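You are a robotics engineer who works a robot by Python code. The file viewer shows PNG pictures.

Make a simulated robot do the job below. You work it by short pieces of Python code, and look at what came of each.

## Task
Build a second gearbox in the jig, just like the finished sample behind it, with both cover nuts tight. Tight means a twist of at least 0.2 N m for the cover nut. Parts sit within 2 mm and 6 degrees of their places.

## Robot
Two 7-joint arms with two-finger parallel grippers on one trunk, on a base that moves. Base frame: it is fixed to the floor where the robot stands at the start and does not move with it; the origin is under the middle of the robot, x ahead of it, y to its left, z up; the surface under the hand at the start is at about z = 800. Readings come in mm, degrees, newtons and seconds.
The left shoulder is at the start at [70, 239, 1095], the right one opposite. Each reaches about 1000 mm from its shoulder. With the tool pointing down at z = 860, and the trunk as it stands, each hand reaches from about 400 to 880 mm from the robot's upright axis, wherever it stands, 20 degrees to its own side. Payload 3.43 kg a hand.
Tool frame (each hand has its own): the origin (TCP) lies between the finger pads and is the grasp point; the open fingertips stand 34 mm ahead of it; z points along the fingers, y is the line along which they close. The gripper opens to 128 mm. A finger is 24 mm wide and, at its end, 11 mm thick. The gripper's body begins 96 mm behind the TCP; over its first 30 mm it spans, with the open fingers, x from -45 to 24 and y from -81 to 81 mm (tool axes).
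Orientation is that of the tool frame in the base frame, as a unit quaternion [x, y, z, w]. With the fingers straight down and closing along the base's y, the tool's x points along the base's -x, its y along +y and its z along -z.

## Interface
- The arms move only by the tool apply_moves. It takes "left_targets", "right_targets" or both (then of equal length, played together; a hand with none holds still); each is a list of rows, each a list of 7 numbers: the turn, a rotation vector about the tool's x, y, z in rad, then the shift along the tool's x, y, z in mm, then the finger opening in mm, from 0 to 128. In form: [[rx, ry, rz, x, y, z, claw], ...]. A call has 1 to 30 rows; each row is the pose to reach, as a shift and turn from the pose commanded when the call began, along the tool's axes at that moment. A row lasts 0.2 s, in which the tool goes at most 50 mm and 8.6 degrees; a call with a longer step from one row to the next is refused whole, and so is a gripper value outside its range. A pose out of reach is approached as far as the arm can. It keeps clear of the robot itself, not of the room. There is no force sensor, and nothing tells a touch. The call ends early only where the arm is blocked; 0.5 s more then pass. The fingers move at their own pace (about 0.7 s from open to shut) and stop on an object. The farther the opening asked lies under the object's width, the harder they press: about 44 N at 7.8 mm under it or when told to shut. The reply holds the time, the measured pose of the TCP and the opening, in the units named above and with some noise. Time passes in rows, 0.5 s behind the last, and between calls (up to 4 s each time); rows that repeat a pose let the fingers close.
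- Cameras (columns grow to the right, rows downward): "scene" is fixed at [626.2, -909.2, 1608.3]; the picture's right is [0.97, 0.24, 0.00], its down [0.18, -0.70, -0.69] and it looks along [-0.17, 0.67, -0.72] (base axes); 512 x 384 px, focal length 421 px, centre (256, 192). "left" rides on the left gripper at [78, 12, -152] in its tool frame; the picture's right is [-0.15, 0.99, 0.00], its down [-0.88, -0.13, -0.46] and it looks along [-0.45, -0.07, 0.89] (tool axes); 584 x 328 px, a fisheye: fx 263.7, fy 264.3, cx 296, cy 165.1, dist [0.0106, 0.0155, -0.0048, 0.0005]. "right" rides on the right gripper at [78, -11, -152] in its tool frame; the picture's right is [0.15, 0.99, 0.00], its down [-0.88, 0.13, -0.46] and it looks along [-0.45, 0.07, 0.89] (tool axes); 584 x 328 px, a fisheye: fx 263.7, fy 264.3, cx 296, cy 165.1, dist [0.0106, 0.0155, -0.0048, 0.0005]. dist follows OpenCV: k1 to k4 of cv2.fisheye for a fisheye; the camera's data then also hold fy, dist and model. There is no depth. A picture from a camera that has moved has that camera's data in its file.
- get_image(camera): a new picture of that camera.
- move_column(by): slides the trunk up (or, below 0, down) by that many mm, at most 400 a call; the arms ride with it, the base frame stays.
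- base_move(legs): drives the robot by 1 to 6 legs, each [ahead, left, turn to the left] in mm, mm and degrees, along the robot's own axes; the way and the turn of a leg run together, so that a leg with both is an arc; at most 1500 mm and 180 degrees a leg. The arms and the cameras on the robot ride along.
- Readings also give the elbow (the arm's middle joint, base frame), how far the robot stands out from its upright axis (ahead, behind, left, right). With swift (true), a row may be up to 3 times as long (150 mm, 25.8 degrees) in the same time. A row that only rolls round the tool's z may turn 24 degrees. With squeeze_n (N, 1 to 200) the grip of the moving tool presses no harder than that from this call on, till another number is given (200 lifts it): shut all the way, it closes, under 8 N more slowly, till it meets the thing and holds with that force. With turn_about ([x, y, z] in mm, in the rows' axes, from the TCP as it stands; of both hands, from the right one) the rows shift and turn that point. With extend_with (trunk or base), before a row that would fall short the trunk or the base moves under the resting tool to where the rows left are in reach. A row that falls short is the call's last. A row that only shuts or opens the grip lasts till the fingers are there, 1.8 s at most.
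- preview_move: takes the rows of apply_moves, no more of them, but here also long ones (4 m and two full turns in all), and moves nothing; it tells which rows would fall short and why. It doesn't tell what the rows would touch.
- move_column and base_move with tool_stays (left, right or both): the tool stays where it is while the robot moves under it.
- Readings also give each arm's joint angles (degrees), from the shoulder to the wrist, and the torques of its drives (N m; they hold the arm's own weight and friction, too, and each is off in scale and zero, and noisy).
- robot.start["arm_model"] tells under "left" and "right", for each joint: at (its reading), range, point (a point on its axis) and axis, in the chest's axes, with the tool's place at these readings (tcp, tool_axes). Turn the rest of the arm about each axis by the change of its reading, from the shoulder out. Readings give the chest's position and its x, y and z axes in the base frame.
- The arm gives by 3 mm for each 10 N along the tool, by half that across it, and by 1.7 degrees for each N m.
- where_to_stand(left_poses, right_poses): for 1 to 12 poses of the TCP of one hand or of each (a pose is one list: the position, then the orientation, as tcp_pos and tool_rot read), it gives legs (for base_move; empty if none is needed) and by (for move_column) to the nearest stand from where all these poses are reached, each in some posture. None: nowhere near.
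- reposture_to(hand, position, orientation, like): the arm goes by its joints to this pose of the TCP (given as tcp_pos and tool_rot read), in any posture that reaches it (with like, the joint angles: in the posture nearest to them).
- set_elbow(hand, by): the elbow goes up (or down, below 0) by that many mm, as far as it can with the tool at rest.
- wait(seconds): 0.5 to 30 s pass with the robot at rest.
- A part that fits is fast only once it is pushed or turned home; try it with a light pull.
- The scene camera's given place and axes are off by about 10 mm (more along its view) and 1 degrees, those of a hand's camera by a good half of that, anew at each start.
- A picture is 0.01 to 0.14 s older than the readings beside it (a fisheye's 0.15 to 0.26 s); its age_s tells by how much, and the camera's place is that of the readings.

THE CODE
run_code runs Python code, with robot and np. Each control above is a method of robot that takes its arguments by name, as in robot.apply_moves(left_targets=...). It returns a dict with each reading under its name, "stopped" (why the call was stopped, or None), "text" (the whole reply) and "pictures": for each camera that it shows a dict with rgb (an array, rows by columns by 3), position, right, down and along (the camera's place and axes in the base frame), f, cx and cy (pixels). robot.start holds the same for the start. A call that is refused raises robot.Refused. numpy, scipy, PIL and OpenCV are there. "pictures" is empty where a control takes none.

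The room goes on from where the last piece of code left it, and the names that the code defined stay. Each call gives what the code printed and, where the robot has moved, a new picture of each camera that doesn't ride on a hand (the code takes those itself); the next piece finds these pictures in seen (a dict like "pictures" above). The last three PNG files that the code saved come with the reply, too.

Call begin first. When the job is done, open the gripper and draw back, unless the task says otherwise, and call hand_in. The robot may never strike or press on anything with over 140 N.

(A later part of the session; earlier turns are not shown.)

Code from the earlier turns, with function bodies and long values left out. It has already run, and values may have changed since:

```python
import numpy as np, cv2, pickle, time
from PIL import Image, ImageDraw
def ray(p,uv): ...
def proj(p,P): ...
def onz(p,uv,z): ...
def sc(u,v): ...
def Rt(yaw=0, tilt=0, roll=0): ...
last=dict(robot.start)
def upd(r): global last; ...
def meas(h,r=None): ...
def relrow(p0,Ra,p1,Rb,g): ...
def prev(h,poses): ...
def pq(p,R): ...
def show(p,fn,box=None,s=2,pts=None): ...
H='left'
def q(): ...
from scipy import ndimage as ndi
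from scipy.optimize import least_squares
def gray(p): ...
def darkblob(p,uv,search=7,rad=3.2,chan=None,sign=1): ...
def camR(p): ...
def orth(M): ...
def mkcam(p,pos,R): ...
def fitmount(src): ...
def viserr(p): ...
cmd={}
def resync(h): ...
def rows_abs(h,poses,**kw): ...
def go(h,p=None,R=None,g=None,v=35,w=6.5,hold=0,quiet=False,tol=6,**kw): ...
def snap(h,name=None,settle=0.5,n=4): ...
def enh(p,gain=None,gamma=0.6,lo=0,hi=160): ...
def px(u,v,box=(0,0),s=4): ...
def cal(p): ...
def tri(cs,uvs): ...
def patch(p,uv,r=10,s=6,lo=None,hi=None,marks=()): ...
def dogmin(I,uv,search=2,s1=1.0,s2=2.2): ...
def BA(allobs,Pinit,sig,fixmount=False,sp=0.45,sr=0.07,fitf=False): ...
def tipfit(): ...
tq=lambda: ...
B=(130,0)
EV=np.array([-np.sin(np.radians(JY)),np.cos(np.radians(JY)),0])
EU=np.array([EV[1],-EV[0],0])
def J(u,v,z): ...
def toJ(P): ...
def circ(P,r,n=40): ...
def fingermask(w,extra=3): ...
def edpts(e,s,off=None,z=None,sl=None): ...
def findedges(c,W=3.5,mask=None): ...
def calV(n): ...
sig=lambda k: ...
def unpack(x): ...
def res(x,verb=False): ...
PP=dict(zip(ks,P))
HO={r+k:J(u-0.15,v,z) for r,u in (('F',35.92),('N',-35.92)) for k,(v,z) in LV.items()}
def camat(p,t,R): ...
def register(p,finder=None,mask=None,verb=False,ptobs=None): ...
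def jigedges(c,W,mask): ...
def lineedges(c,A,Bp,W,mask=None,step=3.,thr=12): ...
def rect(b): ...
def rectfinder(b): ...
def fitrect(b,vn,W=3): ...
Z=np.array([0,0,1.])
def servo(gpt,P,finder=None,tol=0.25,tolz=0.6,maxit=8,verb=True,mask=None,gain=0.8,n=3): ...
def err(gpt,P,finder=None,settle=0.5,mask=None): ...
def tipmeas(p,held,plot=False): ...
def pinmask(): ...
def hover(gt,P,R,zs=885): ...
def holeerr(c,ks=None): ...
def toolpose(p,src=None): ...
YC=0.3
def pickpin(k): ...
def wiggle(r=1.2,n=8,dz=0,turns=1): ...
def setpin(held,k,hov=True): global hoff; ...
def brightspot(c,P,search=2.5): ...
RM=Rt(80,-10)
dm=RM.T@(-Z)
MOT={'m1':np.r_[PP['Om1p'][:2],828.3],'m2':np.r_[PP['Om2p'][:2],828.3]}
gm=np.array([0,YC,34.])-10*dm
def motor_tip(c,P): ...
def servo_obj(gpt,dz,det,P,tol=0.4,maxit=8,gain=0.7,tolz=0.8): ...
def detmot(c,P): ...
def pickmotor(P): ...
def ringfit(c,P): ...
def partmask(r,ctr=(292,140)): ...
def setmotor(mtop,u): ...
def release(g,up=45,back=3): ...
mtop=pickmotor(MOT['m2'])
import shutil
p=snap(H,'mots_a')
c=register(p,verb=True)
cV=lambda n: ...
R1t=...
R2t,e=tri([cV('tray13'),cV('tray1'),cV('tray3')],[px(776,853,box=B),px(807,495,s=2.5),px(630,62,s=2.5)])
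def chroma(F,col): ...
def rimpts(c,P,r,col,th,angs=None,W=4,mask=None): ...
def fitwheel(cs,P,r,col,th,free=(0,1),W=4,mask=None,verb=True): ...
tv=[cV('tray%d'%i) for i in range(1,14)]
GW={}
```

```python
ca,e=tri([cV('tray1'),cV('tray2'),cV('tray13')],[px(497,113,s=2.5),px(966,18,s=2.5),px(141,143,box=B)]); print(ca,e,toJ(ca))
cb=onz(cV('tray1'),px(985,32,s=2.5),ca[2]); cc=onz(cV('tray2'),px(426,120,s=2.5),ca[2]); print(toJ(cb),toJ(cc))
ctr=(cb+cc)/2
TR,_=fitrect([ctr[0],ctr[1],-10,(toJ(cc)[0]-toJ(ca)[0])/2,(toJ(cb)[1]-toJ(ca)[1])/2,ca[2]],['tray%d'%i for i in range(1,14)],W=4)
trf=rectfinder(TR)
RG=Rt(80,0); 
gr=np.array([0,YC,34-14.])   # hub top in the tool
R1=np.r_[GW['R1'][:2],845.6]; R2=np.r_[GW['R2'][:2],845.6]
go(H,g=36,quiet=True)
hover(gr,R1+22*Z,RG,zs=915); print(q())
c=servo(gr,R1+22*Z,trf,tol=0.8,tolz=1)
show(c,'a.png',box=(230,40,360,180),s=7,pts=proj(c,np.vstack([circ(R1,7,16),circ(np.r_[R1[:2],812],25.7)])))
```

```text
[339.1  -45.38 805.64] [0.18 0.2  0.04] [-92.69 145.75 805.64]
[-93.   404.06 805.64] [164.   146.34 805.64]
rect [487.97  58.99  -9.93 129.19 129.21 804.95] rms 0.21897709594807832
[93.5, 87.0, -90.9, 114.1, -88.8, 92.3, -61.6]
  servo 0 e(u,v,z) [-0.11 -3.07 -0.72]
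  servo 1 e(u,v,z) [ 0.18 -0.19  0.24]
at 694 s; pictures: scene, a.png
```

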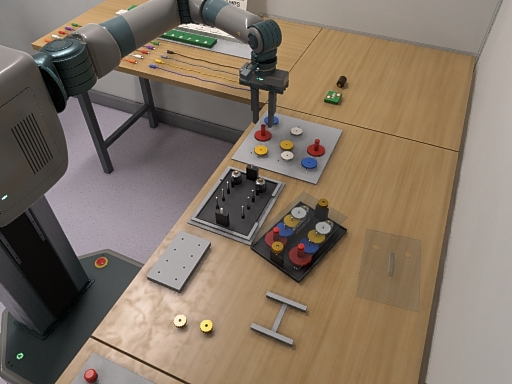

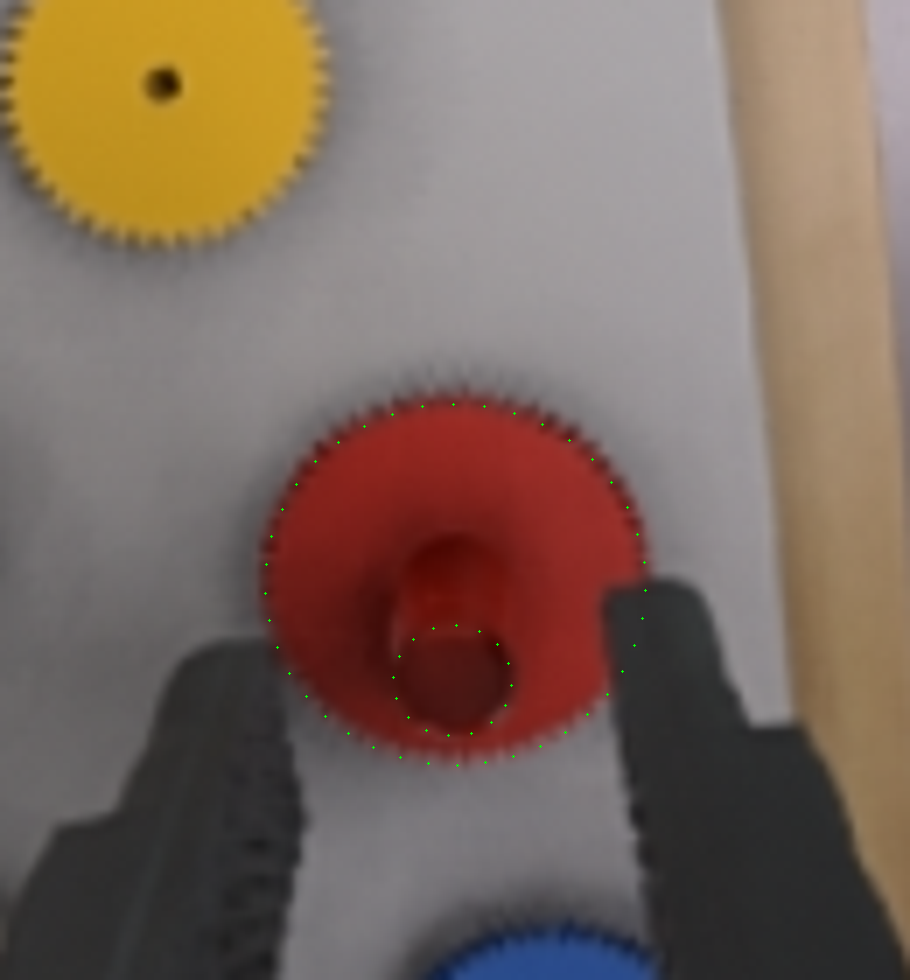

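```python
gr=np.array([0,YC,34-18.])
def pickred(P):
    go(H,P-RG@gr,v=8,quiet=True)
    c=servo(gr,P,trf,tol=0.45,gain=0.6,verb=False); print('grasp',c['e'])
    w0=fitwheel([c],np.r_[P[:2],810.8],25.7,'R',3,free=(0,1,3))
    go(H,g=20,quiet=True); go(H,g=0,hold=3,quiet=True,squeeze_n=40)
    e,c=err(gr,P,trf); w1=fitwheel([c],w0[:3],w0[3],'R',3); print('closed',e,c['w'])
    gb=c['Rt'].T@(np.r_[w1[:2],805.5]-c['t']); print('bottom in tool',gb)
    go(H,cmd[H][0]+45*Z,v=10,quiet=True)
    p=snap(H); c=cal(p); X=c['t']+c['Rt']@gb+5.3*Z; w2=fitwheel([c],X,w0[3],'R',3)
    gb2=c['Rt'].T@(np.r_[w2[:2],X[2]-5.3]-c['t']); print('lifted',gb2,p['w'])
    show(c,'a.png',box=(230,70,360,190),s=7,pts=proj(c,circ(w2[:3],w2[3])))
    return gb2
gb=pickred(R1)
```

```text
grasp [ 0.27 -0.29 -0.08]
wheel [404.66  73.31 810.8   25.14   3.  ] n 24 mad 0.21
wheel [405.14  73.82 810.8   25.14   3.  ] n 15 mad 0.2
closed [-0.18 -0.14 -0.22] 13.9
bottom in tool [-0.39 -0.53 55.87]
wheel [405.7   74.9  855.87  25.14   3.  ] n 15 mad 0.16
lifted [-0.49 -0.7  55.87] 13.9
at 706 s; pictures: scene, a.png
```

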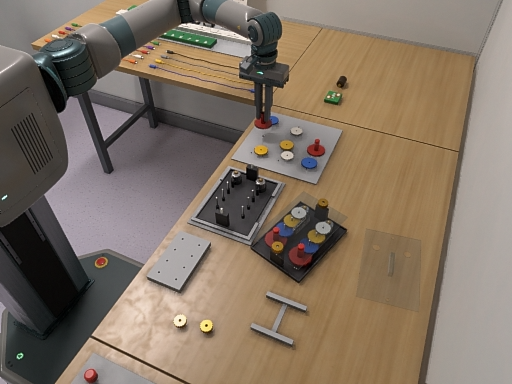

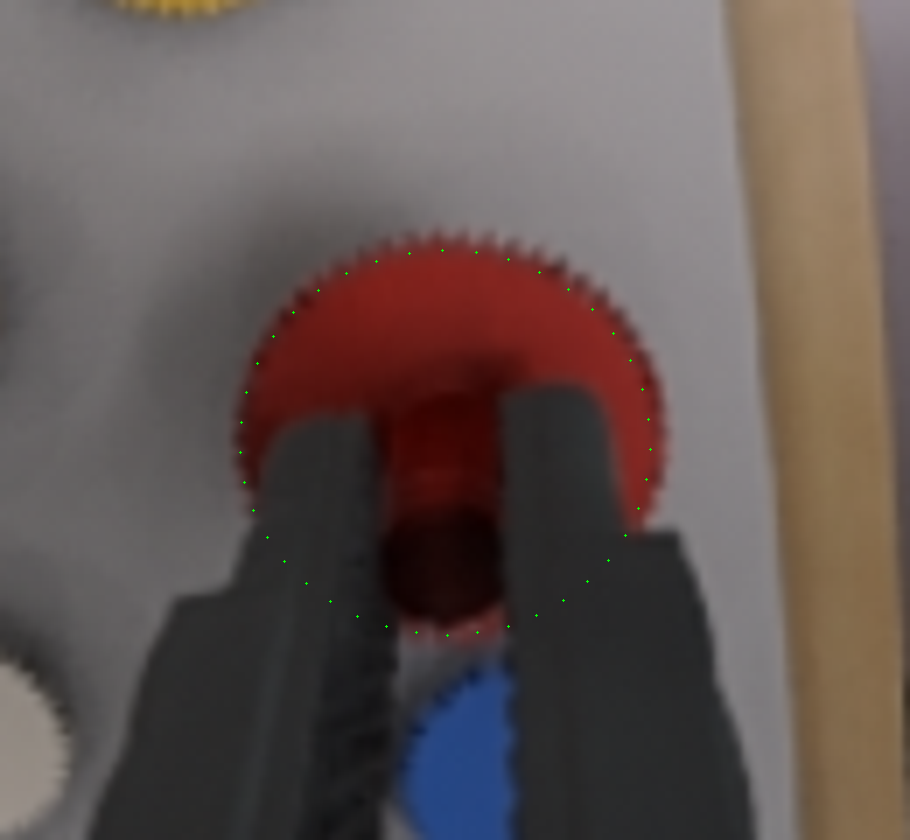

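```python
gb=np.array([-0.25,0.15,55.87])
def sightpin(gb,k,mk,R=None,dv=48):
    R=RG if R is None else R
    T0=np.r_[HO[k][:2],850.]
    hover(gb,T0+dv*EV+28*Z,R,zs=885)
    p=snap(H,n=5); c=register(p,mask=mk); b=brightspot(c,T0)
    print('pin',k,toJ(b[0])-toJ(T0),round(float(b[1]),2),'reg',c['dx'])
    im=show(enh(c),None,box=(250,0,350,190),s=4,pts=proj(c,[b[0]]))
    return b[0],im
class Ins: pass
def thread(gb,T,mk,R=None):
    R=RG if R is None else R
    I=Ins(); I.gb=gb; I.T=T; I.mk=mk
    go(H,T+28*Z-R@gb,v=15,quiet=True); go(H,T+3*Z-R@gb,v=8,quiet=True)
    c=servo(gb,T+2*Z,mask=mk,tol=0.22,gain=0.6,maxit=14,verb=False); print('aligned',c['e'],[(g[0],len(g[1])) for g in c['G']])
    I.off=cmd[H][0]+cmd[H][1]@gb-(c['t']+c['Rt']@gb)
    go(H,cmd[H][0]-6.5*Z,v=1.5,quiet=True); e,lag,c=stat(I)
    for rr in (1.0,1.6):
        if e[2]>-2.8: wiggle(rr); e,lag,c=stat(I)
    if e[2]>-2.8:
        go(H,cmd[H][0]+9*Z,v=3,quiet=True); raise RuntimeError('did not enter')
    return I
def stat(I,tag=''):
    e,c=err(I.gb,I.T,mask=I.mk); lag=e[2]-(cmd[H][0]+cmd[H][1]@I.gb-I.off-I.T)[2]
    print(' ',tag,e[:2],'z',round(e[2]+I.T[2],1),'lag',round(lag,1),c['w'],tq()); I.z=e[2]+I.T[2]; I.lag=lag; I.c=c; return e,lag,c
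def lower(I,z,v=2.5):
    zc=(cmd[H][0]+cmd[H][1]@I.gb-I.off)[2]; go(H,cmd[H][0]-(zc-z)*Z,v=v,quiet=True,tol=12); return stat(I)
mk=partmask(38,(294,132))
T,im=sightpin(gb,'FR',mk); im.save('a.png')
I=thread(gb,T,mk)
for z in (838,830,823,820,818):
    lower(I,z)
    if I.lag>2.5: break
show(enh(I.c),'b.png',box=(200,30,420,220),s=5)
```

```text
pin FR [0.43 0.08 0.  ] 0.4 reg [ 0.01 -0.19  0.06 -0.01 -0.07 -0.04]
aligned [-0.4   0.71  0.75] [('h-v', 26), ('h-u', 19), ('h+u', 11), ('p-v', 32), ('p-u', 57), ('p+u', 10)]
   [0.42 0.67] z 844.9 lag -1.3 13.9 [21.86 -1.96  6.74 -1.    0.15 -0.41  0.81]
   [0.3  0.22] z 837.4 lag -0.6 13.9 [21.3  -1.68  8.17  0.05  0.19 -0.25  0.59]
   [0.4 0.6] z 828.7 lag -1.3 13.9 [21.55 -0.96  7.67 -1.18  0.   -0.29  0.53]
   [0.51 0.38] z 821.9 lag -1.1 13.9 [21.54  0.03  7.46 -0.38  0.09 -0.18  0.54]
   [0.36 0.77] z 820.3 lag 0.3 13.9 [19.07 -0.77  5.47 -0.37  0.16 -0.48  0.73]
   [0.4  0.73] z 820.1 lag 2.1 13.9 [17.71 -1.39  4.67 -0.99  0.07 -0.82  0.62]
at 737 s; pictures: scene, a.png, b.png
```

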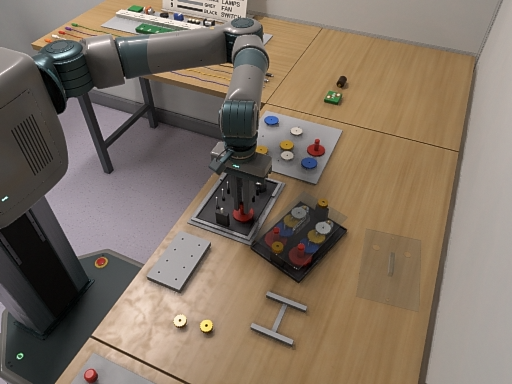

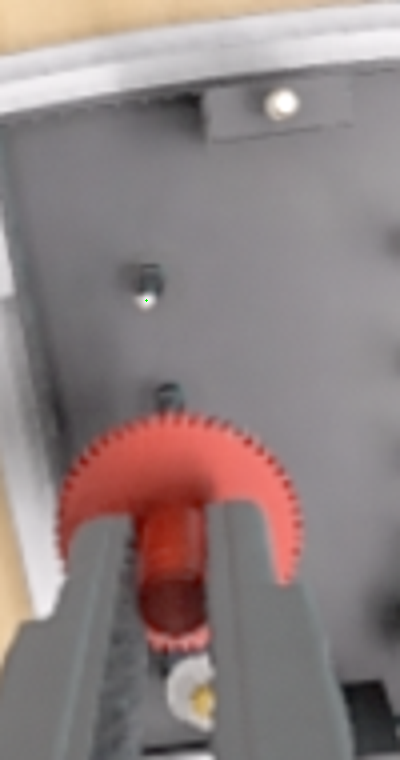

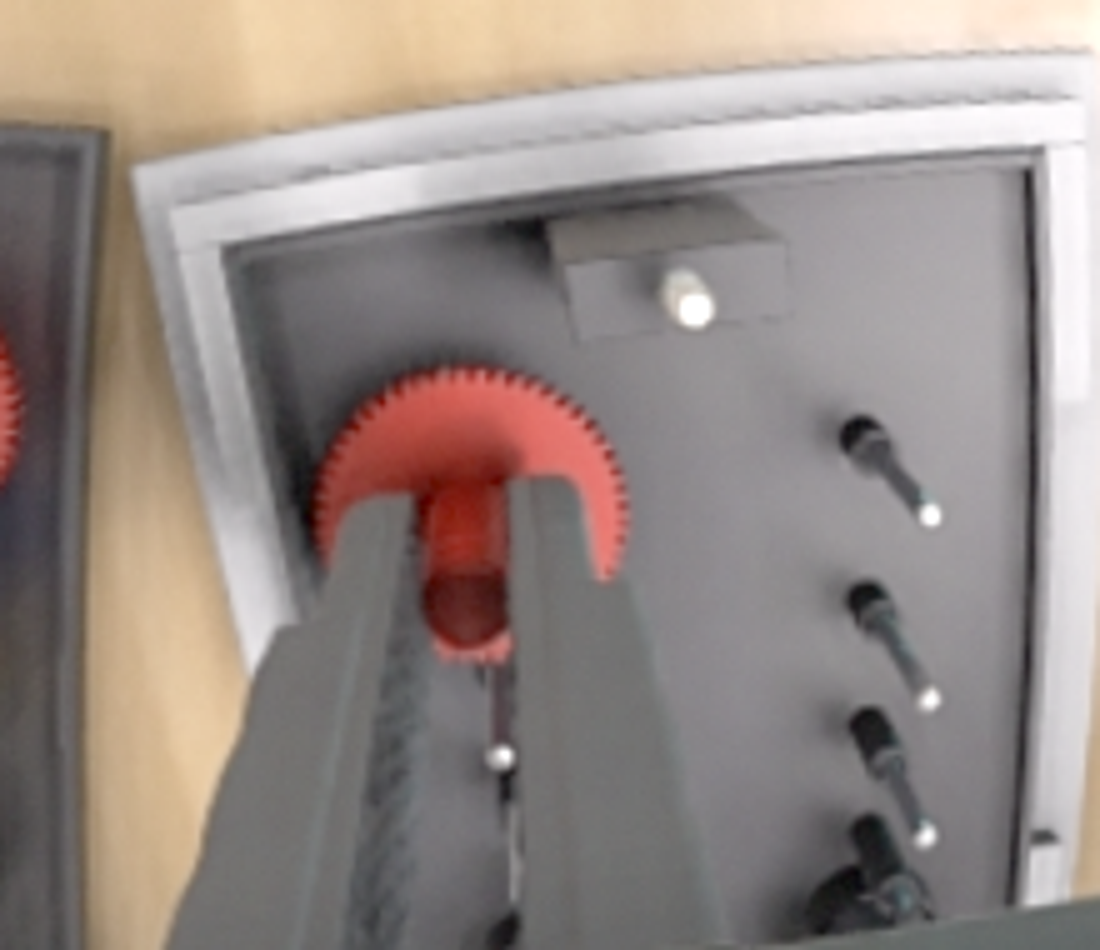

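```python
release(30,up=45,back=1.5)
go(H,g=36,quiet=True)
hover(gr,R2+26*Z,RG,zs=915); print(q())
c=servo(gr,R2+26*Z,trf,tol=0.9,tolz=1.2,verb=False); print(c['e'])
gb2=pickred(R2); shutil.copy('a.png','c.png')
assert 12<last['left_gripper_width']<16
gb=np.array([gb2[0]+0.2,0.15,gb2[2]])
T,im=sightpin(gb,'NR',mk); im.save('a.png')
I=thread(gb,T,mk)
for z in (835,823,820,818):
    lower(I,z)
    if I.lag>2.5: break
show(enh(I.c),'b.png',box=(200,30,420,220),s=5)
```

```text
[86.9, 65.4, -84.9, 83.0, -91.7, 92.1, -71.1]
[-0.07 -0.74 -0.74]
grasp [-0.01 -0.09 -0.57]
wheel [571.87  44.59 810.8   25.19   3.  ] n 22 mad 0.27
wheel [572.11  44.97 810.8   25.19   3.  ] n 15 mad 0.19
closed [-0.13  0.35 -1.17] 13.9
bottom in tool [-0.42 -0.31 54.93]
wheel [573.    44.26 857.54  25.19   3.  ] n 15 mad 0.15
lifted [-0.6  -0.5  54.93] 13.9
pin NR [ 0.6  -0.28  0.  ] 0.43 reg [ 0.41 -0.24 -0.82  0.03 -0.04 -0.03]
aligned [-0.01 -0.12  0.44] [('h-v', 26), ('h-u', 11), ('h+u', 11), ('p-v', 32), ('p-u', 31), ('p+u', 28)]
   [-0.42 -0.36] z 844.3 lag -1.7 13.9 [19.72  0.82  6.9  -1.02  0.08 -0.44  0.6 ]
   [-0.91 -0.16] z 834.3 lag -0.7 13.9 [18.74 -0.29  6.08 -0.11  0.22 -0.28  0.63]
   [-0.58 -0.13] z 823.0 lag -0.0 13.9 [17.78  0.61  6.45 -0.38  0.49 -0.45  0.6 ]
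   [-0.77  0.45] z 820.2 lag 0.2 13.9 [19.01  0.31  5.88 -0.3   0.38 -0.34  0.74]
   [-0.86  0.33] z 820.3 lag 2.3 13.9 [16.91  1.16  5.33  0.12  0.06 -0.38  0.7 ]
at 777 s; pictures: scene, c.png, a.png, b.png
```

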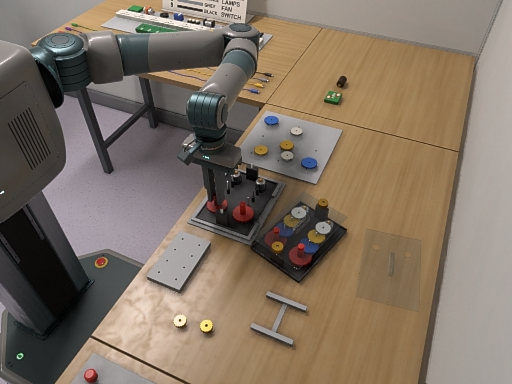

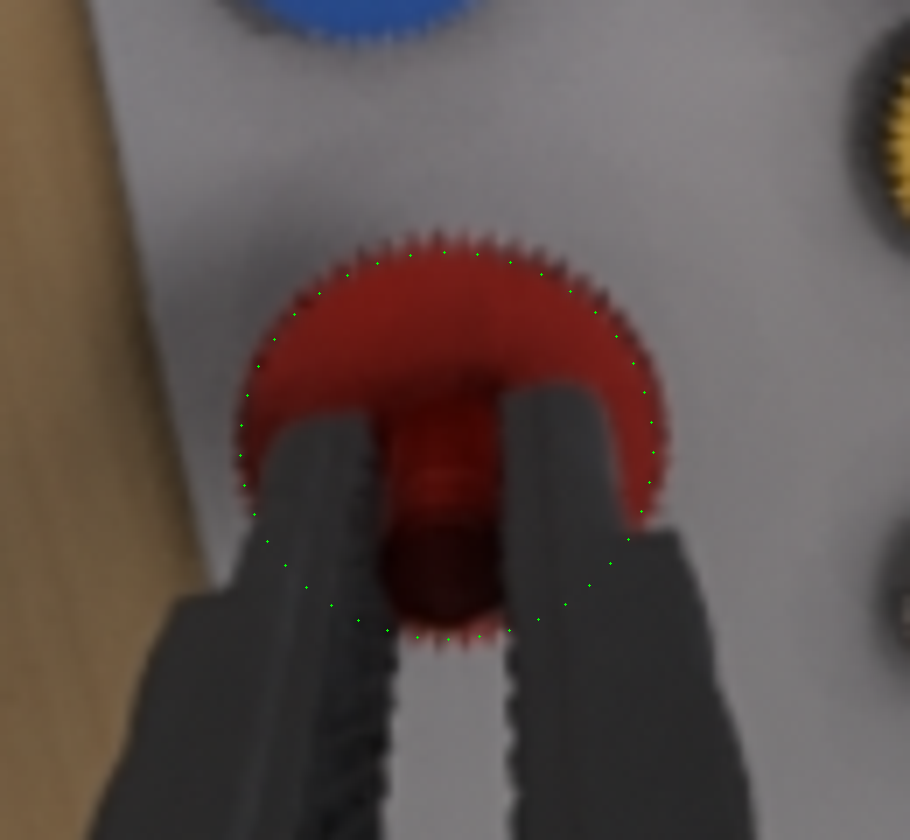

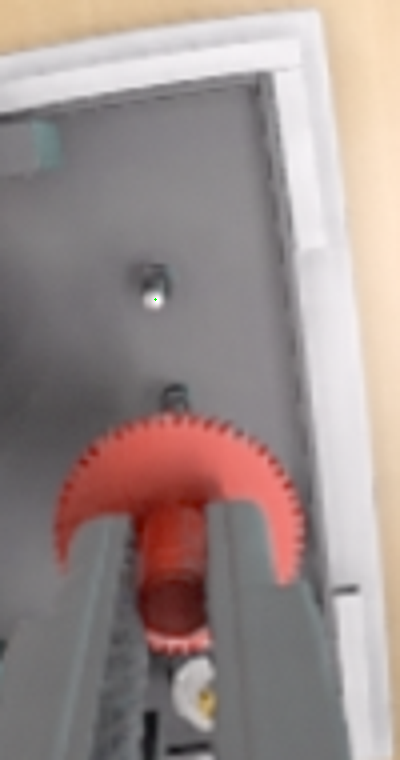

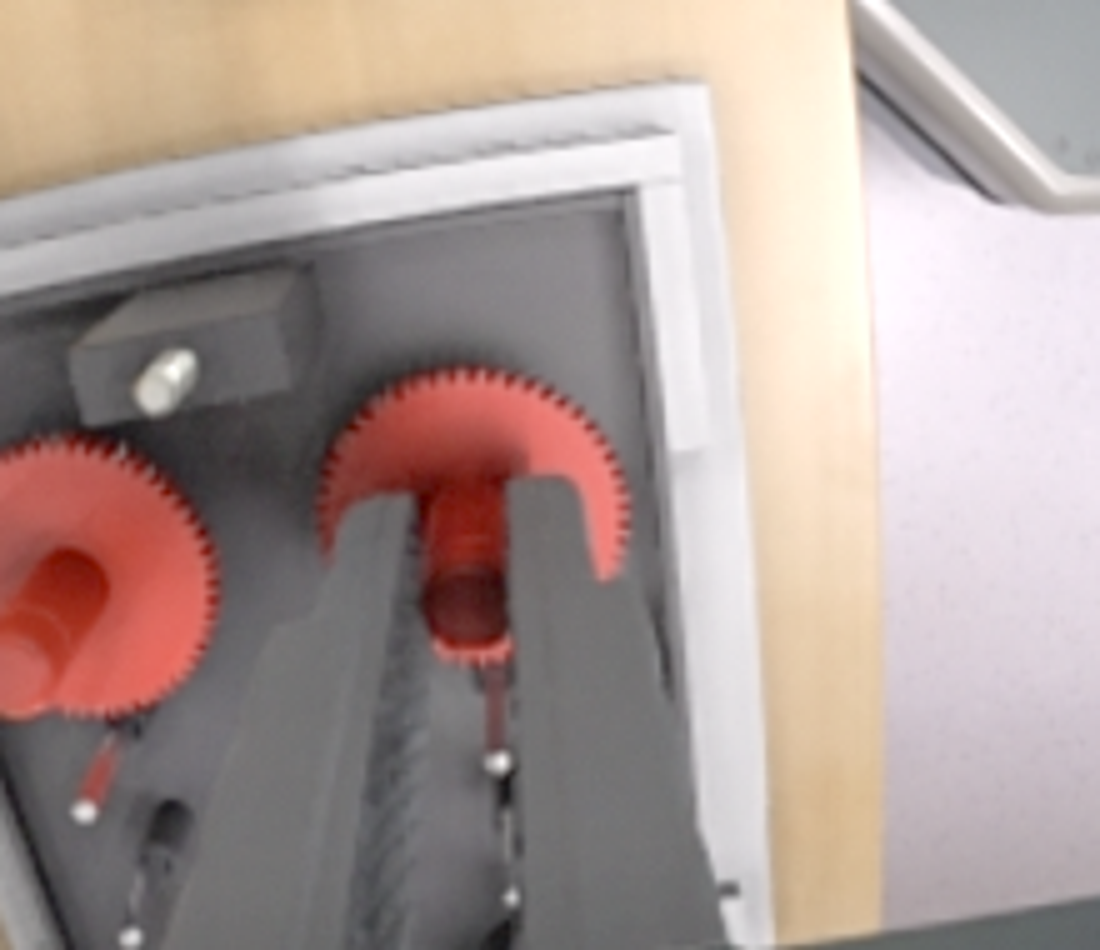

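```python
release(30,up=45,back=1.5)
gg=np.array([0,YC,34-6.0]); GH=12.0
RAD=dict(B=23,Y=21,W=19)
def bore(c,P,search=4):
    b=darkblob(c,proj(c,P),search=search,rad=4.0); assert b[1]>0.25,b
    return onz(c,b[0],P[2]),b
def pickgear(k,R=None,sq=25):
    R=RG if R is None else R
    P=np.r_[PP[k][:2],818.0]; D=2*RAD[k[0]]
    go(H,g=D+14,quiet=True)
    hover(gg,P+22*Z,R,zs=915); print(q())
    c=servo(gg,P+22*Z,trf,tol=0.9,tolz=1.0,verb=False); P2,b=bore(c,P); print('bore offset',P2-P); P=P2
    go(H,cmd[H][0]-22*Z,v=8,quiet=True)
    c=servo(gg,P,trf,tol=0.45,tolz=0.5,gain=0.6,verb=False,maxit=10); print('grasp',c['e'])
    go(H,g=D+3,quiet=True); go(H,g=0,hold=3,quiet=True,squeeze_n=sq)
    e,c=err(gg,P,trf); P2,b=bore(c,P); top=c['Rt'].T@(P2-c['t']); d=c['Rt'].T@(-Z); print('closed',e,c['w'],'top in tool',top,d)
    ims=[show(c,None,box=(240,90,350,200),s=6,pts=[b[0]])]
    go(H,cmd[H][0]+45*Z,v=10,quiet=True)
    p=snap(H); b2=darkblob(p,b[0],search=3,rad=4.0); print('lifted: bore moved px',b2[0]-b[0],p['w'])
    ims.append(show(p,None,box=(240,90,350,200),s=6,pts=[b2[0]]))
    Image.fromarray(np.hstack([np.array(i) for i in ims])).save('c.png')
    assert np.abs(b2[0]-b[0]).max()<0.8 and abs(p['w']-D)<4
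    return top+GH*d
gb=pickgear('B1')
```

```text
[71.3, 90.3, -74.1, 104.9, -90.6, 87.3, -74.0]
bore offset [0.02 0.17 0.  ]
grasp [-0.03  0.05  0.22]
closed [-0.64 -0.36  0.39] 41.9 top in tool [-0.37  0.51 28.39] [0. 0. 1.]
lifted: bore moved px [-0.04  0.04] 41.9
Traceback (most recent call last):
  File "code49", line 25, in <module>
    gb=pickgear('B1')
  File "code49", line 23, in pickgear
    assert np.abs(b2[0]-b[0]).max()<0.8 and abs(p['w']-D)<4
           ^^^^^^^^^^^^^^^^^^^^^^^^^^^^^^^^^^^^^^^^^^^^^^^^
AssertionError
at 797 s; pictures: scene, c.png
```

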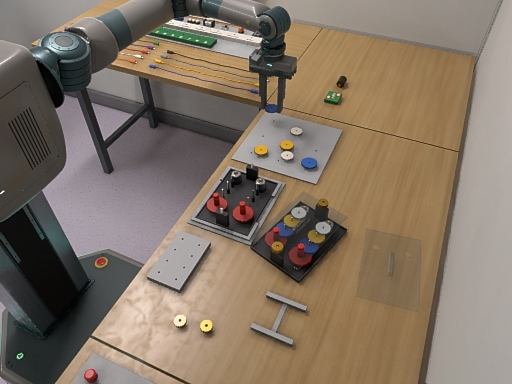

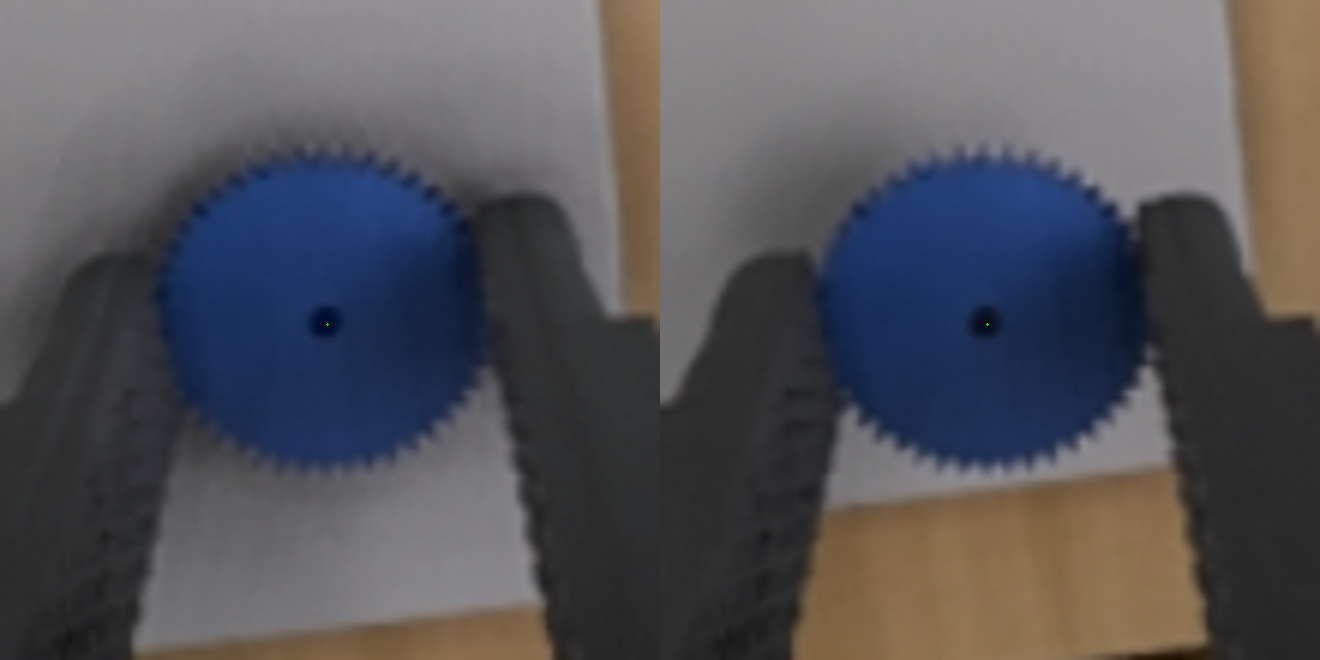

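```python
gb=np.array([-0.37,0.33,40.39]); RAD=dict(B=22,Y=20,W=18)
mk=partmask(36,(294,142))
T,im=sightpin(gb,'FB',mk); im.save('a.png')
I=thread(gb,T,mk)
for z in (836,829,826,824,822,820,818.5):
    lower(I,z,v=2 if z>828 else 1)
    if I.lag>2.3: break
show(enh(I.c),'b.png',box=(200,30,420,220),s=5)
```

```text
pin FB [ 0.35 -0.28  0.  ] 0.45 reg [-0.56 -0.2   0.74 -0.01  0.03 -0.  ]
aligned [ 0.22  0.04 -0.06] [('h-v', 26), ('h+v', 13), ('h-u', 20), ('h+u', 21), ('p-v', 32), ('p-u', 67), ('p+u', 19)]
   [0.19 0.36] z 846.7 lag 1.2 41.9 [20.75  1.23  7.23  0.91  0.25 -0.43  0.58]
   [0.03 0.22] z 836.2 lag 0.2 41.9 [20.24  2.22  8.45  0.06  0.16 -0.35  0.54]
   [0.73 0.94] z 830.0 lag 1.0 41.9 [21.45  2.44  6.72 -0.57  0.14 -0.31  0.64]
   [0.88 0.18] z 827.0 lag 1.0 41.9 [20.04  1.11  7.31 -0.1  -0.02 -0.46  0.64]
   [0.83 0.36] z 824.7 lag 0.7 41.9 [21.34  1.44  7.22 -0.14  0.05 -0.42  0.78]
   [0.1  1.07] z 822.7 lag 0.7 41.9 [20.36  1.95  7.42 -0.55 -0.02 -0.28  0.75]
   [0.69 0.62] z 821.3 lag 1.3 41.9 [20.35  1.53  6.76 -0.56 -0.11 -0.21  0.66]
   [0.67 0.67] z 821.3 lag 2.8 41.9 [19.55  1.25  6.83  0.46  0.41 -0.28  0.46]
at 831 s; pictures: scene, a.png, b.png
```

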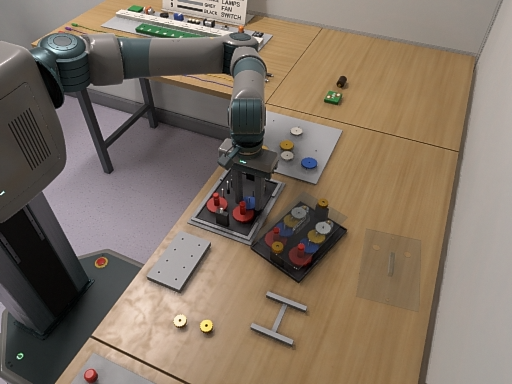

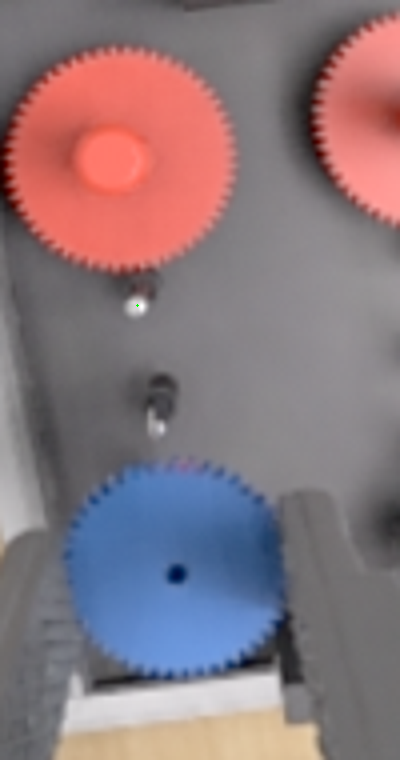

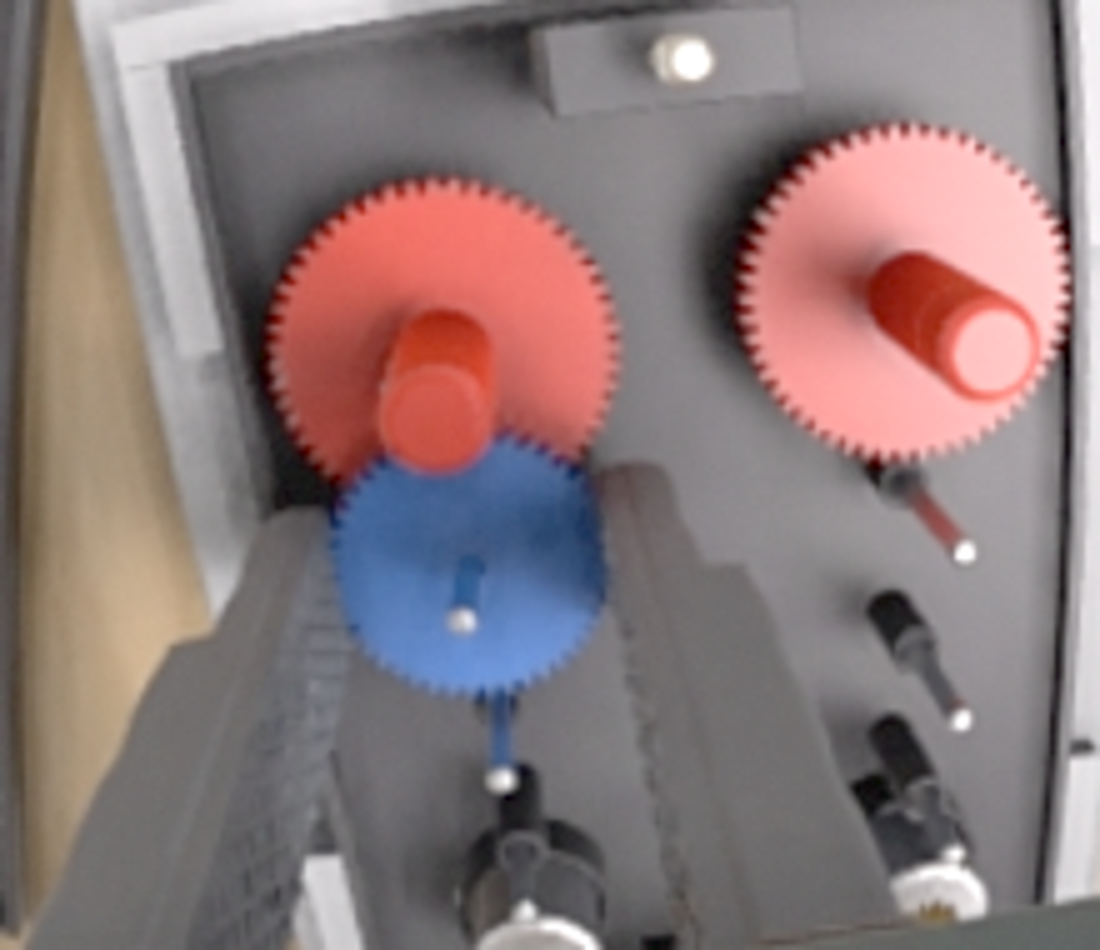

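```python
release(52,up=45,back=2)
print('peg top',tri([cV('tray13'),cV('tray10')],[px(375,297,box=B),px(905,318,box=B)]),'base',tri([cV('tray13'),cV('tray10')],[px(379,291,box=B),px(899,307,box=B)]))
for uv in [(887,118),(700,146),(732,327),(760,499)]: print(toJ(onz(cV('tray2'),px(*uv,s=2.5),808)))
for k in ('Y1','W2','Y2','W1'): print(k,toJ(PP[k]))
gb=pickgear('B2'); gb[1]=(gb[1]+0.3)/2
T,im=sightpin(gb,'NB',mk); im.save('a.png')
I=thread(gb,T,mk)
for z in (836,829,826,824,822,820,818.5):
    lower(I,z,v=2 if z>828 else 1)
    if I.lag>2.3: break
show(enh(I.c),'b.png',box=(200,30,420,220),s=4)
```

```text
peg top (array([389.53,  -9.41, 809.85]), array([0.2 , 0.19])) base (array([390.05,  -9.63, 805.59]), array([0.02, 0.02]))
[-47.29 189.8  808.  ]
[ 35.98 190.38 808.  ]
[ 35.46 272.94 808.  ]
[ 35.96 358.81 808.  ]
Y1 [-23.47 201.8  817.95]
W2 [ 54.95 210.05 818.  ]
Y2 [ 63.33 266.68 817.76]
W1 [ 39.38 326.68 818.02]
[78.8, 62.0, -76.6, 89.8, -95.2, 93.3, -61.6]
bore offset [-0.13 -0.08  0.  ]
grasp [ 0.13  0.27 -0.27]
closed [-0.19  0.04  0.13] 42.0 top in tool [ 0.37  0.37 28.13] [-0.   -0.01  1.  ]
lifted: bore moved px [-0.19 -0.02] 42.0
pin NB [ 0.23 -0.48  0.  ] 0.4 reg [ 0.08 -0.47  1.    0.12  0.24 -0.02]
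aligned [-0.24 -0.65  0.22] [('h-v', 26), ('h+v', 8), ('h-u', 11), ('h+u', 11), ('p-v', 32), ('p-u', 32), ('p+u', 4)]
   [1.3  0.34] z 845.4 lag -0.3 42.0 [17.68  1.41  6.56 -0.53  0.12 -0.4   0.63]
   [0.33 0.5 ] z 835.7 lag -0.3 42.0 [18.62  2.01  7.09  0.1   0.2  -0.38  0.66]
   [ 0.87 -0.1 ] z 828.8 lag -0.2 42.0 [17.6   0.6   6.5   0.14  0.15 -0.27  0.61]
   [ 0.41 -0.12] z 825.7 lag -0.3 42.0 [18.35  2.33  6.59  0.15  0.14 -0.12  0.52]
   [ 0.19 -0.06] z 824.2 lag 0.2 42.0 [17.5   1.38  6.59 -0.34  0.16 -0.29  0.66]
   [0.84 0.48] z 821.8 lag -0.2 42.0 [17.73  1.88  7.51 -0.23  0.07 -0.33  0.51]
   [0.71 0.54] z 820.3 lag 0.3 42.0 [17.45  2.46  5.43 -0.33  0.06 -0.36  0.62]
   [0.79 0.51] z 820.3 lag 1.8 42.0 [15.87  0.48  4.96 -1.25 -0.41 -0.87  0.69]
at 890 s; pictures: scene, c.png, a.png, b.png
```

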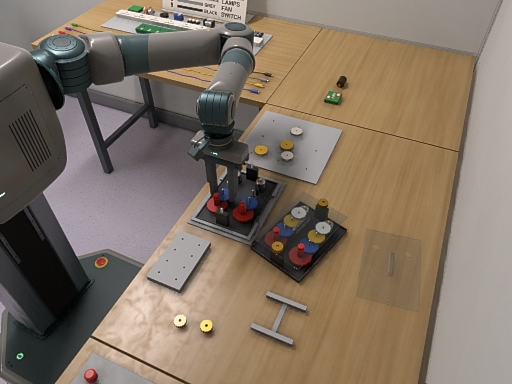

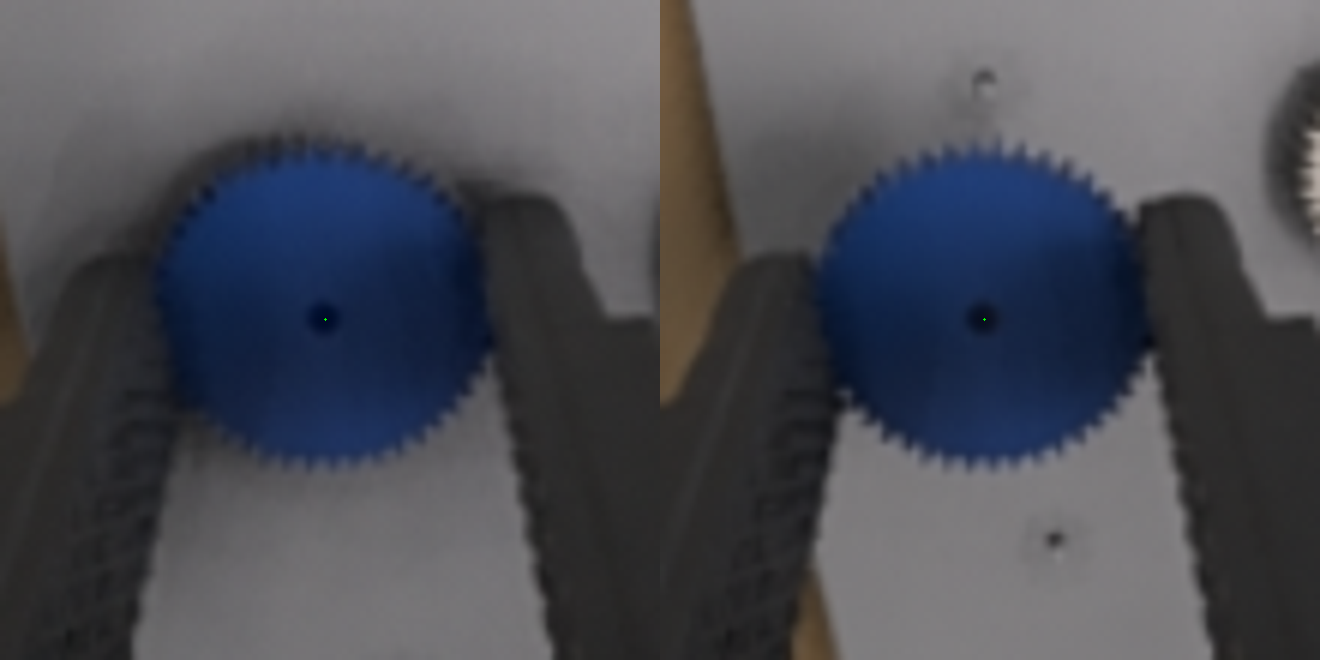

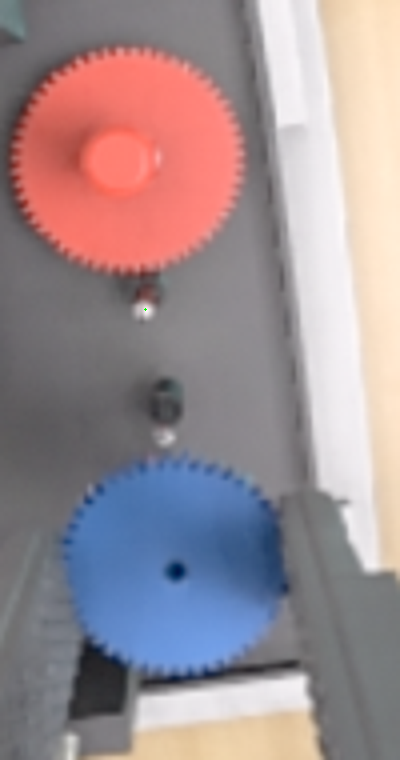

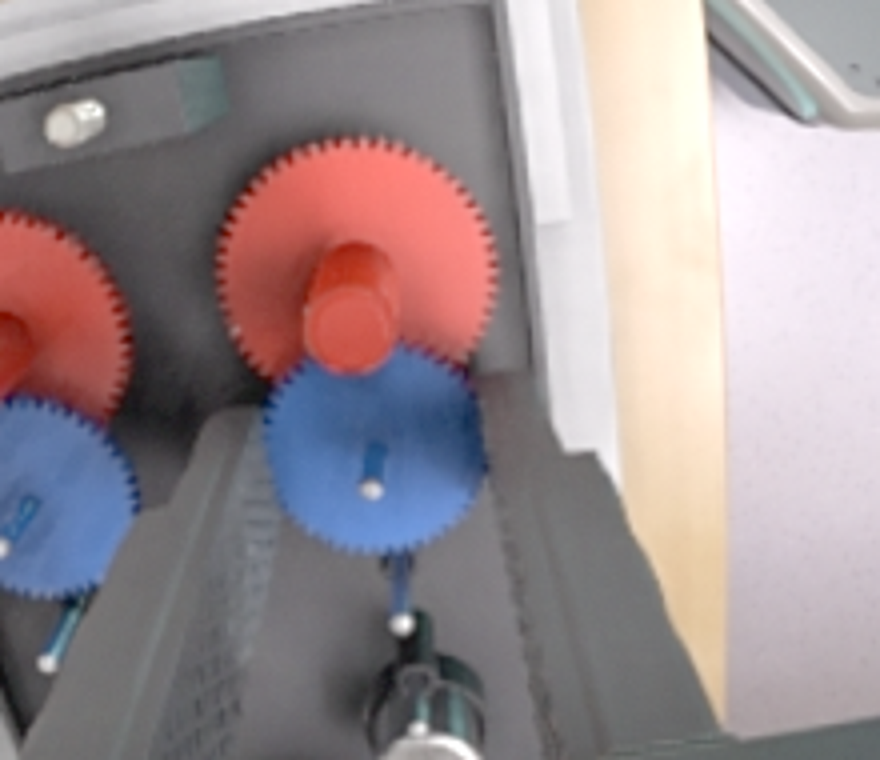

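```python
release(52,up=45,back=1.5)
def dogear(src,k):
    global I,gb
    gb=pickgear(src); gb[1]=(gb[1]+0.3)/2
    T,im=sightpin(gb,k,mk)
    I=thread(gb,T,mk); zs=HO[k][2]
    for dz in (8,5,3,1,-1,-2.5):
        lower(I,zs+dz,v=2 if dz>7 else 1)
        if I.lag>2.3: break
    im2=show(enh(I.c),None,box=(200,30,420,220),s=4)
    Image.fromarray(np.hstack([np.array(im),np.array(im2)])).save(k+'.png')
    assert abs(I.z-zs)<1.2, 'not seated'
    release(2*RAD[k[1]]+8,up=45,back=max(I.lag-0.5,0.5))
dogear('Y1','FY'); dogear('Y2','NY')
```

```text
[73.5, 78.9, -73.0, 117.9, -92.5, 92.1, -50.2]
bore offset [-0.68 -0.03  0.  ]
grasp [ 0.3  -0.1   0.08]
closed [ 0.62 -0.91  0.67] 37.4 top in tool [-1.24  0.02 28.67] [ 0. -0.  1.]
lifted: bore moved px [ 0.32 -0.21] 37.4
pin FY [ 0.24 -0.17  0.  ] 0.42 reg [ 0.02  0.05  1.12 -0.01  0.   -0.05]
aligned [ 0.46 -0.22 -0.6 ] [('h-v', 8), ('h+v', 16), ('h-u', 16), ('h+u', 11), ('p+v', 22), ('p-u', 64), ('p+u', 30)]
   [0.57 0.17] z 845.3 lag 0.4 37.4 [20.49  3.16  7.16  0.24  0.13 -0.34  0.57]
   [ 0.87 -0.13] z 835.7 lag 0.4 37.4 [20.46  0.66  7.17  0.06  0.08 -0.33  0.6 ]
   [1.22 0.38] z 832.5 lag 0.2 37.4 [19.82  3.19  8.07  0.65  0.13 -0.36  0.65]
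   [0.8  0.38] z 830.7 lag 0.4 37.4 [21.04  1.88  7.23  0.37  0.04 -0.2   0.68]
   [ 0.69 -0.46] z 828.9 lag 0.6 37.4 [19.53  2.33  7.65  0.38  0.23 -0.47  0.54]
   [ 0.9  -0.25] z 827.4 lag 1.1 37.4 [18.51  2.31  5.69  0.34  0.56 -0.38  0.71]
   [ 0.96 -0.27] z 827.4 lag 2.6 37.4 [17.67  1.66  5.29  0.66 -0.15 -0.39  0.62]
[71.4, 71.7, -67.8, 95.9, -95.4, 95.1, -65.9]
Traceback (most recent call last):
  File "code52", line 15, in <module>
    dogear('Y1','FY'); dogear('Y2','NY')
                       ~~~~~~^^^^^^^^^^^
  File "code52", line 5, in dogear
    gb=pickgear(src); gb[1]=(gb[1]+0.3)/2
  File "code49", line 13, in pickgear
    c=servo(gg,P+22*Z,trf,tol=0.9,tolz=1.0,verb=False); P2,b=bore(c,P); print('bore offset',P2-P); P=P2
                                                             ~~~~^^^^^
  File "code49", line 6, in bore
    b=darkblob(c,proj(c,P),search=search,rad=4.0); assert b[1]>0.25,b
                                                          ^^^^^^^^^
AssertionError: (array([293.89, 132.91]), 0.1048386821389562, 0.02886502631008625)
at 957 s; pictures: scene, c.png, FY.png
```

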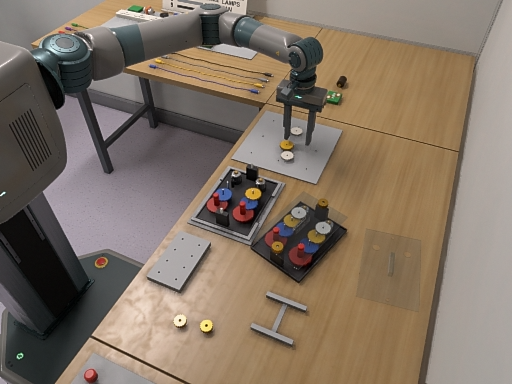

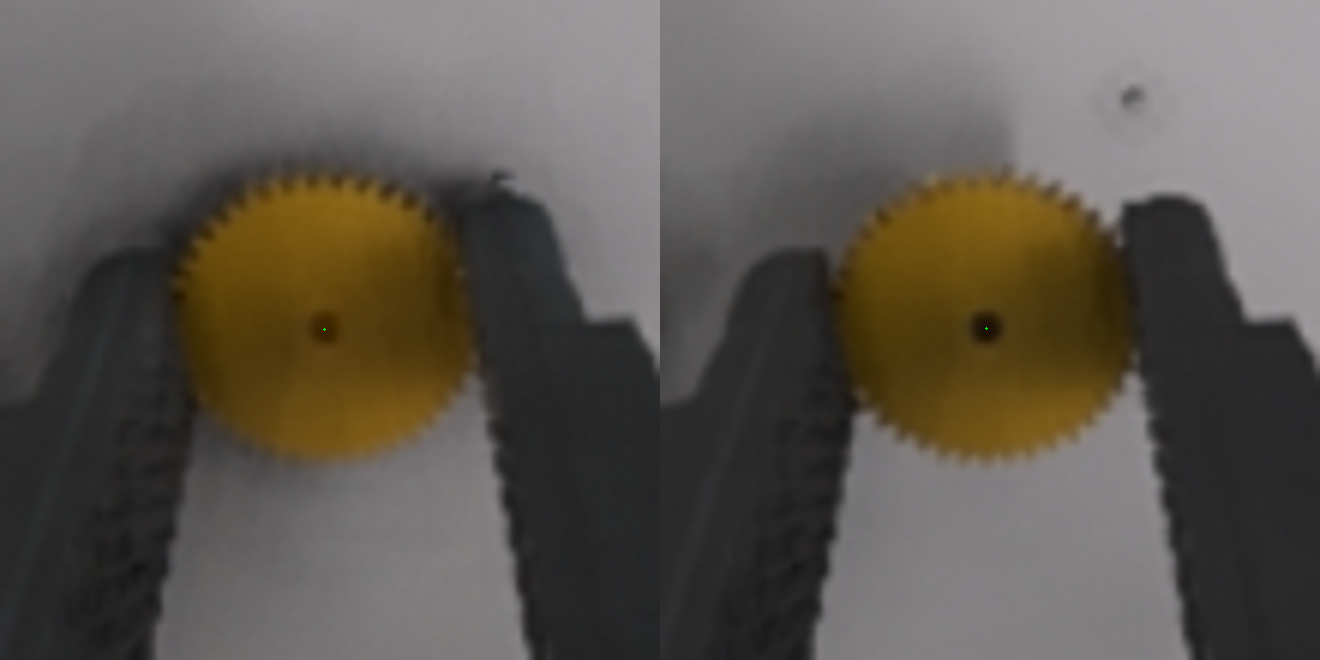

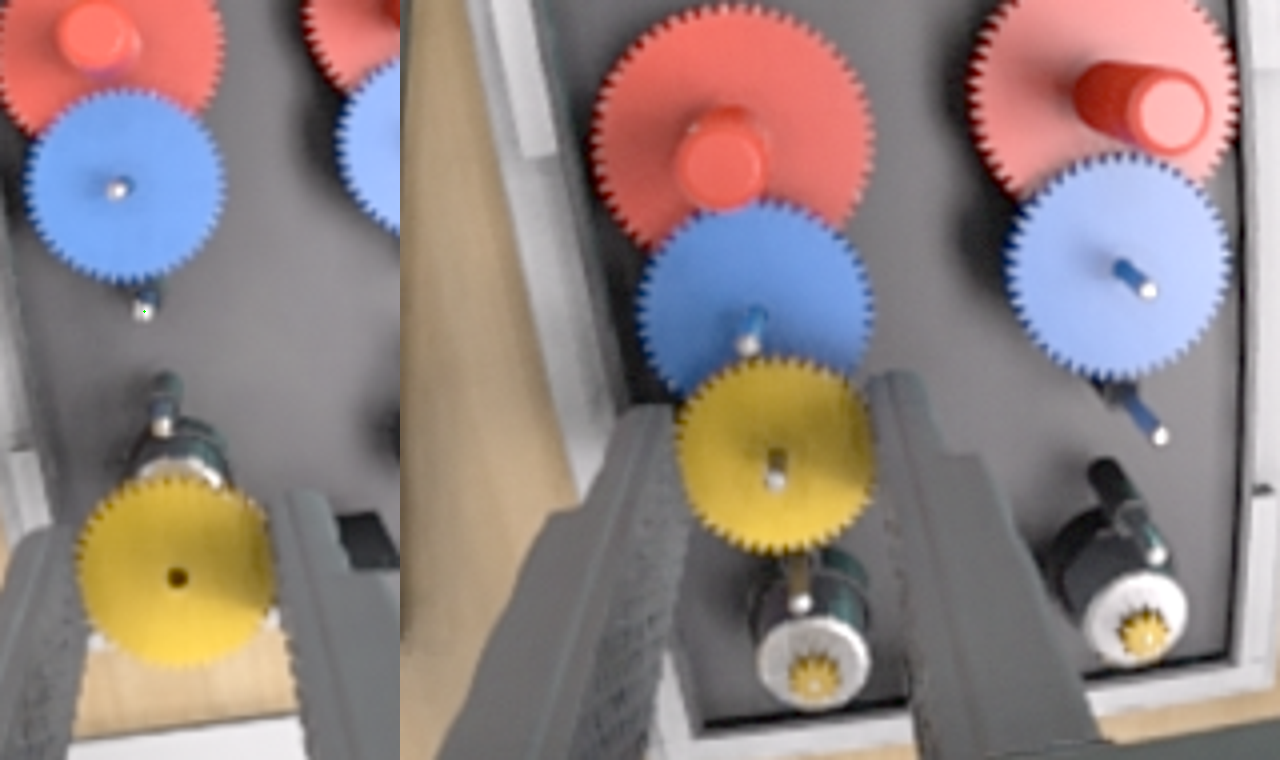

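```python
p=snap(H); c=register(p,trf,verb=True); P=np.r_[PP['Y2'][:2],818.]
for ch in range(3):
    b=darkblob(c,proj(c,P),search=4,rad=4.0,chan=c['f32'][...,ch]); print(ch,b,onz(c,b[0],818)-P)
show(c,'a.png',box=(240,80,350,190),s=8,pts=proj(c,[P]))
```

```text
reg [ 0.22 -0.85  0.15 -0.18 -0.01 -0.03] 0 47 -0.01 2 66 0.03 3 13 -0.01
0 (array([295.86, 132.39]), 0.1299093655589124, 0.04524267837405205) [-1.64 -0.56  0.  ]
1 (array([295.79, 132.34]), 0.1277258566978193, 0.04138334095478058) [-1.6  -0.61  0.  ]
2 (array([294.12, 132.96]), 0.09876543209876543, 0.029049742966890335) [-0.08 -0.53  0.  ]
at 957 s; pictures: scene, a.png
```

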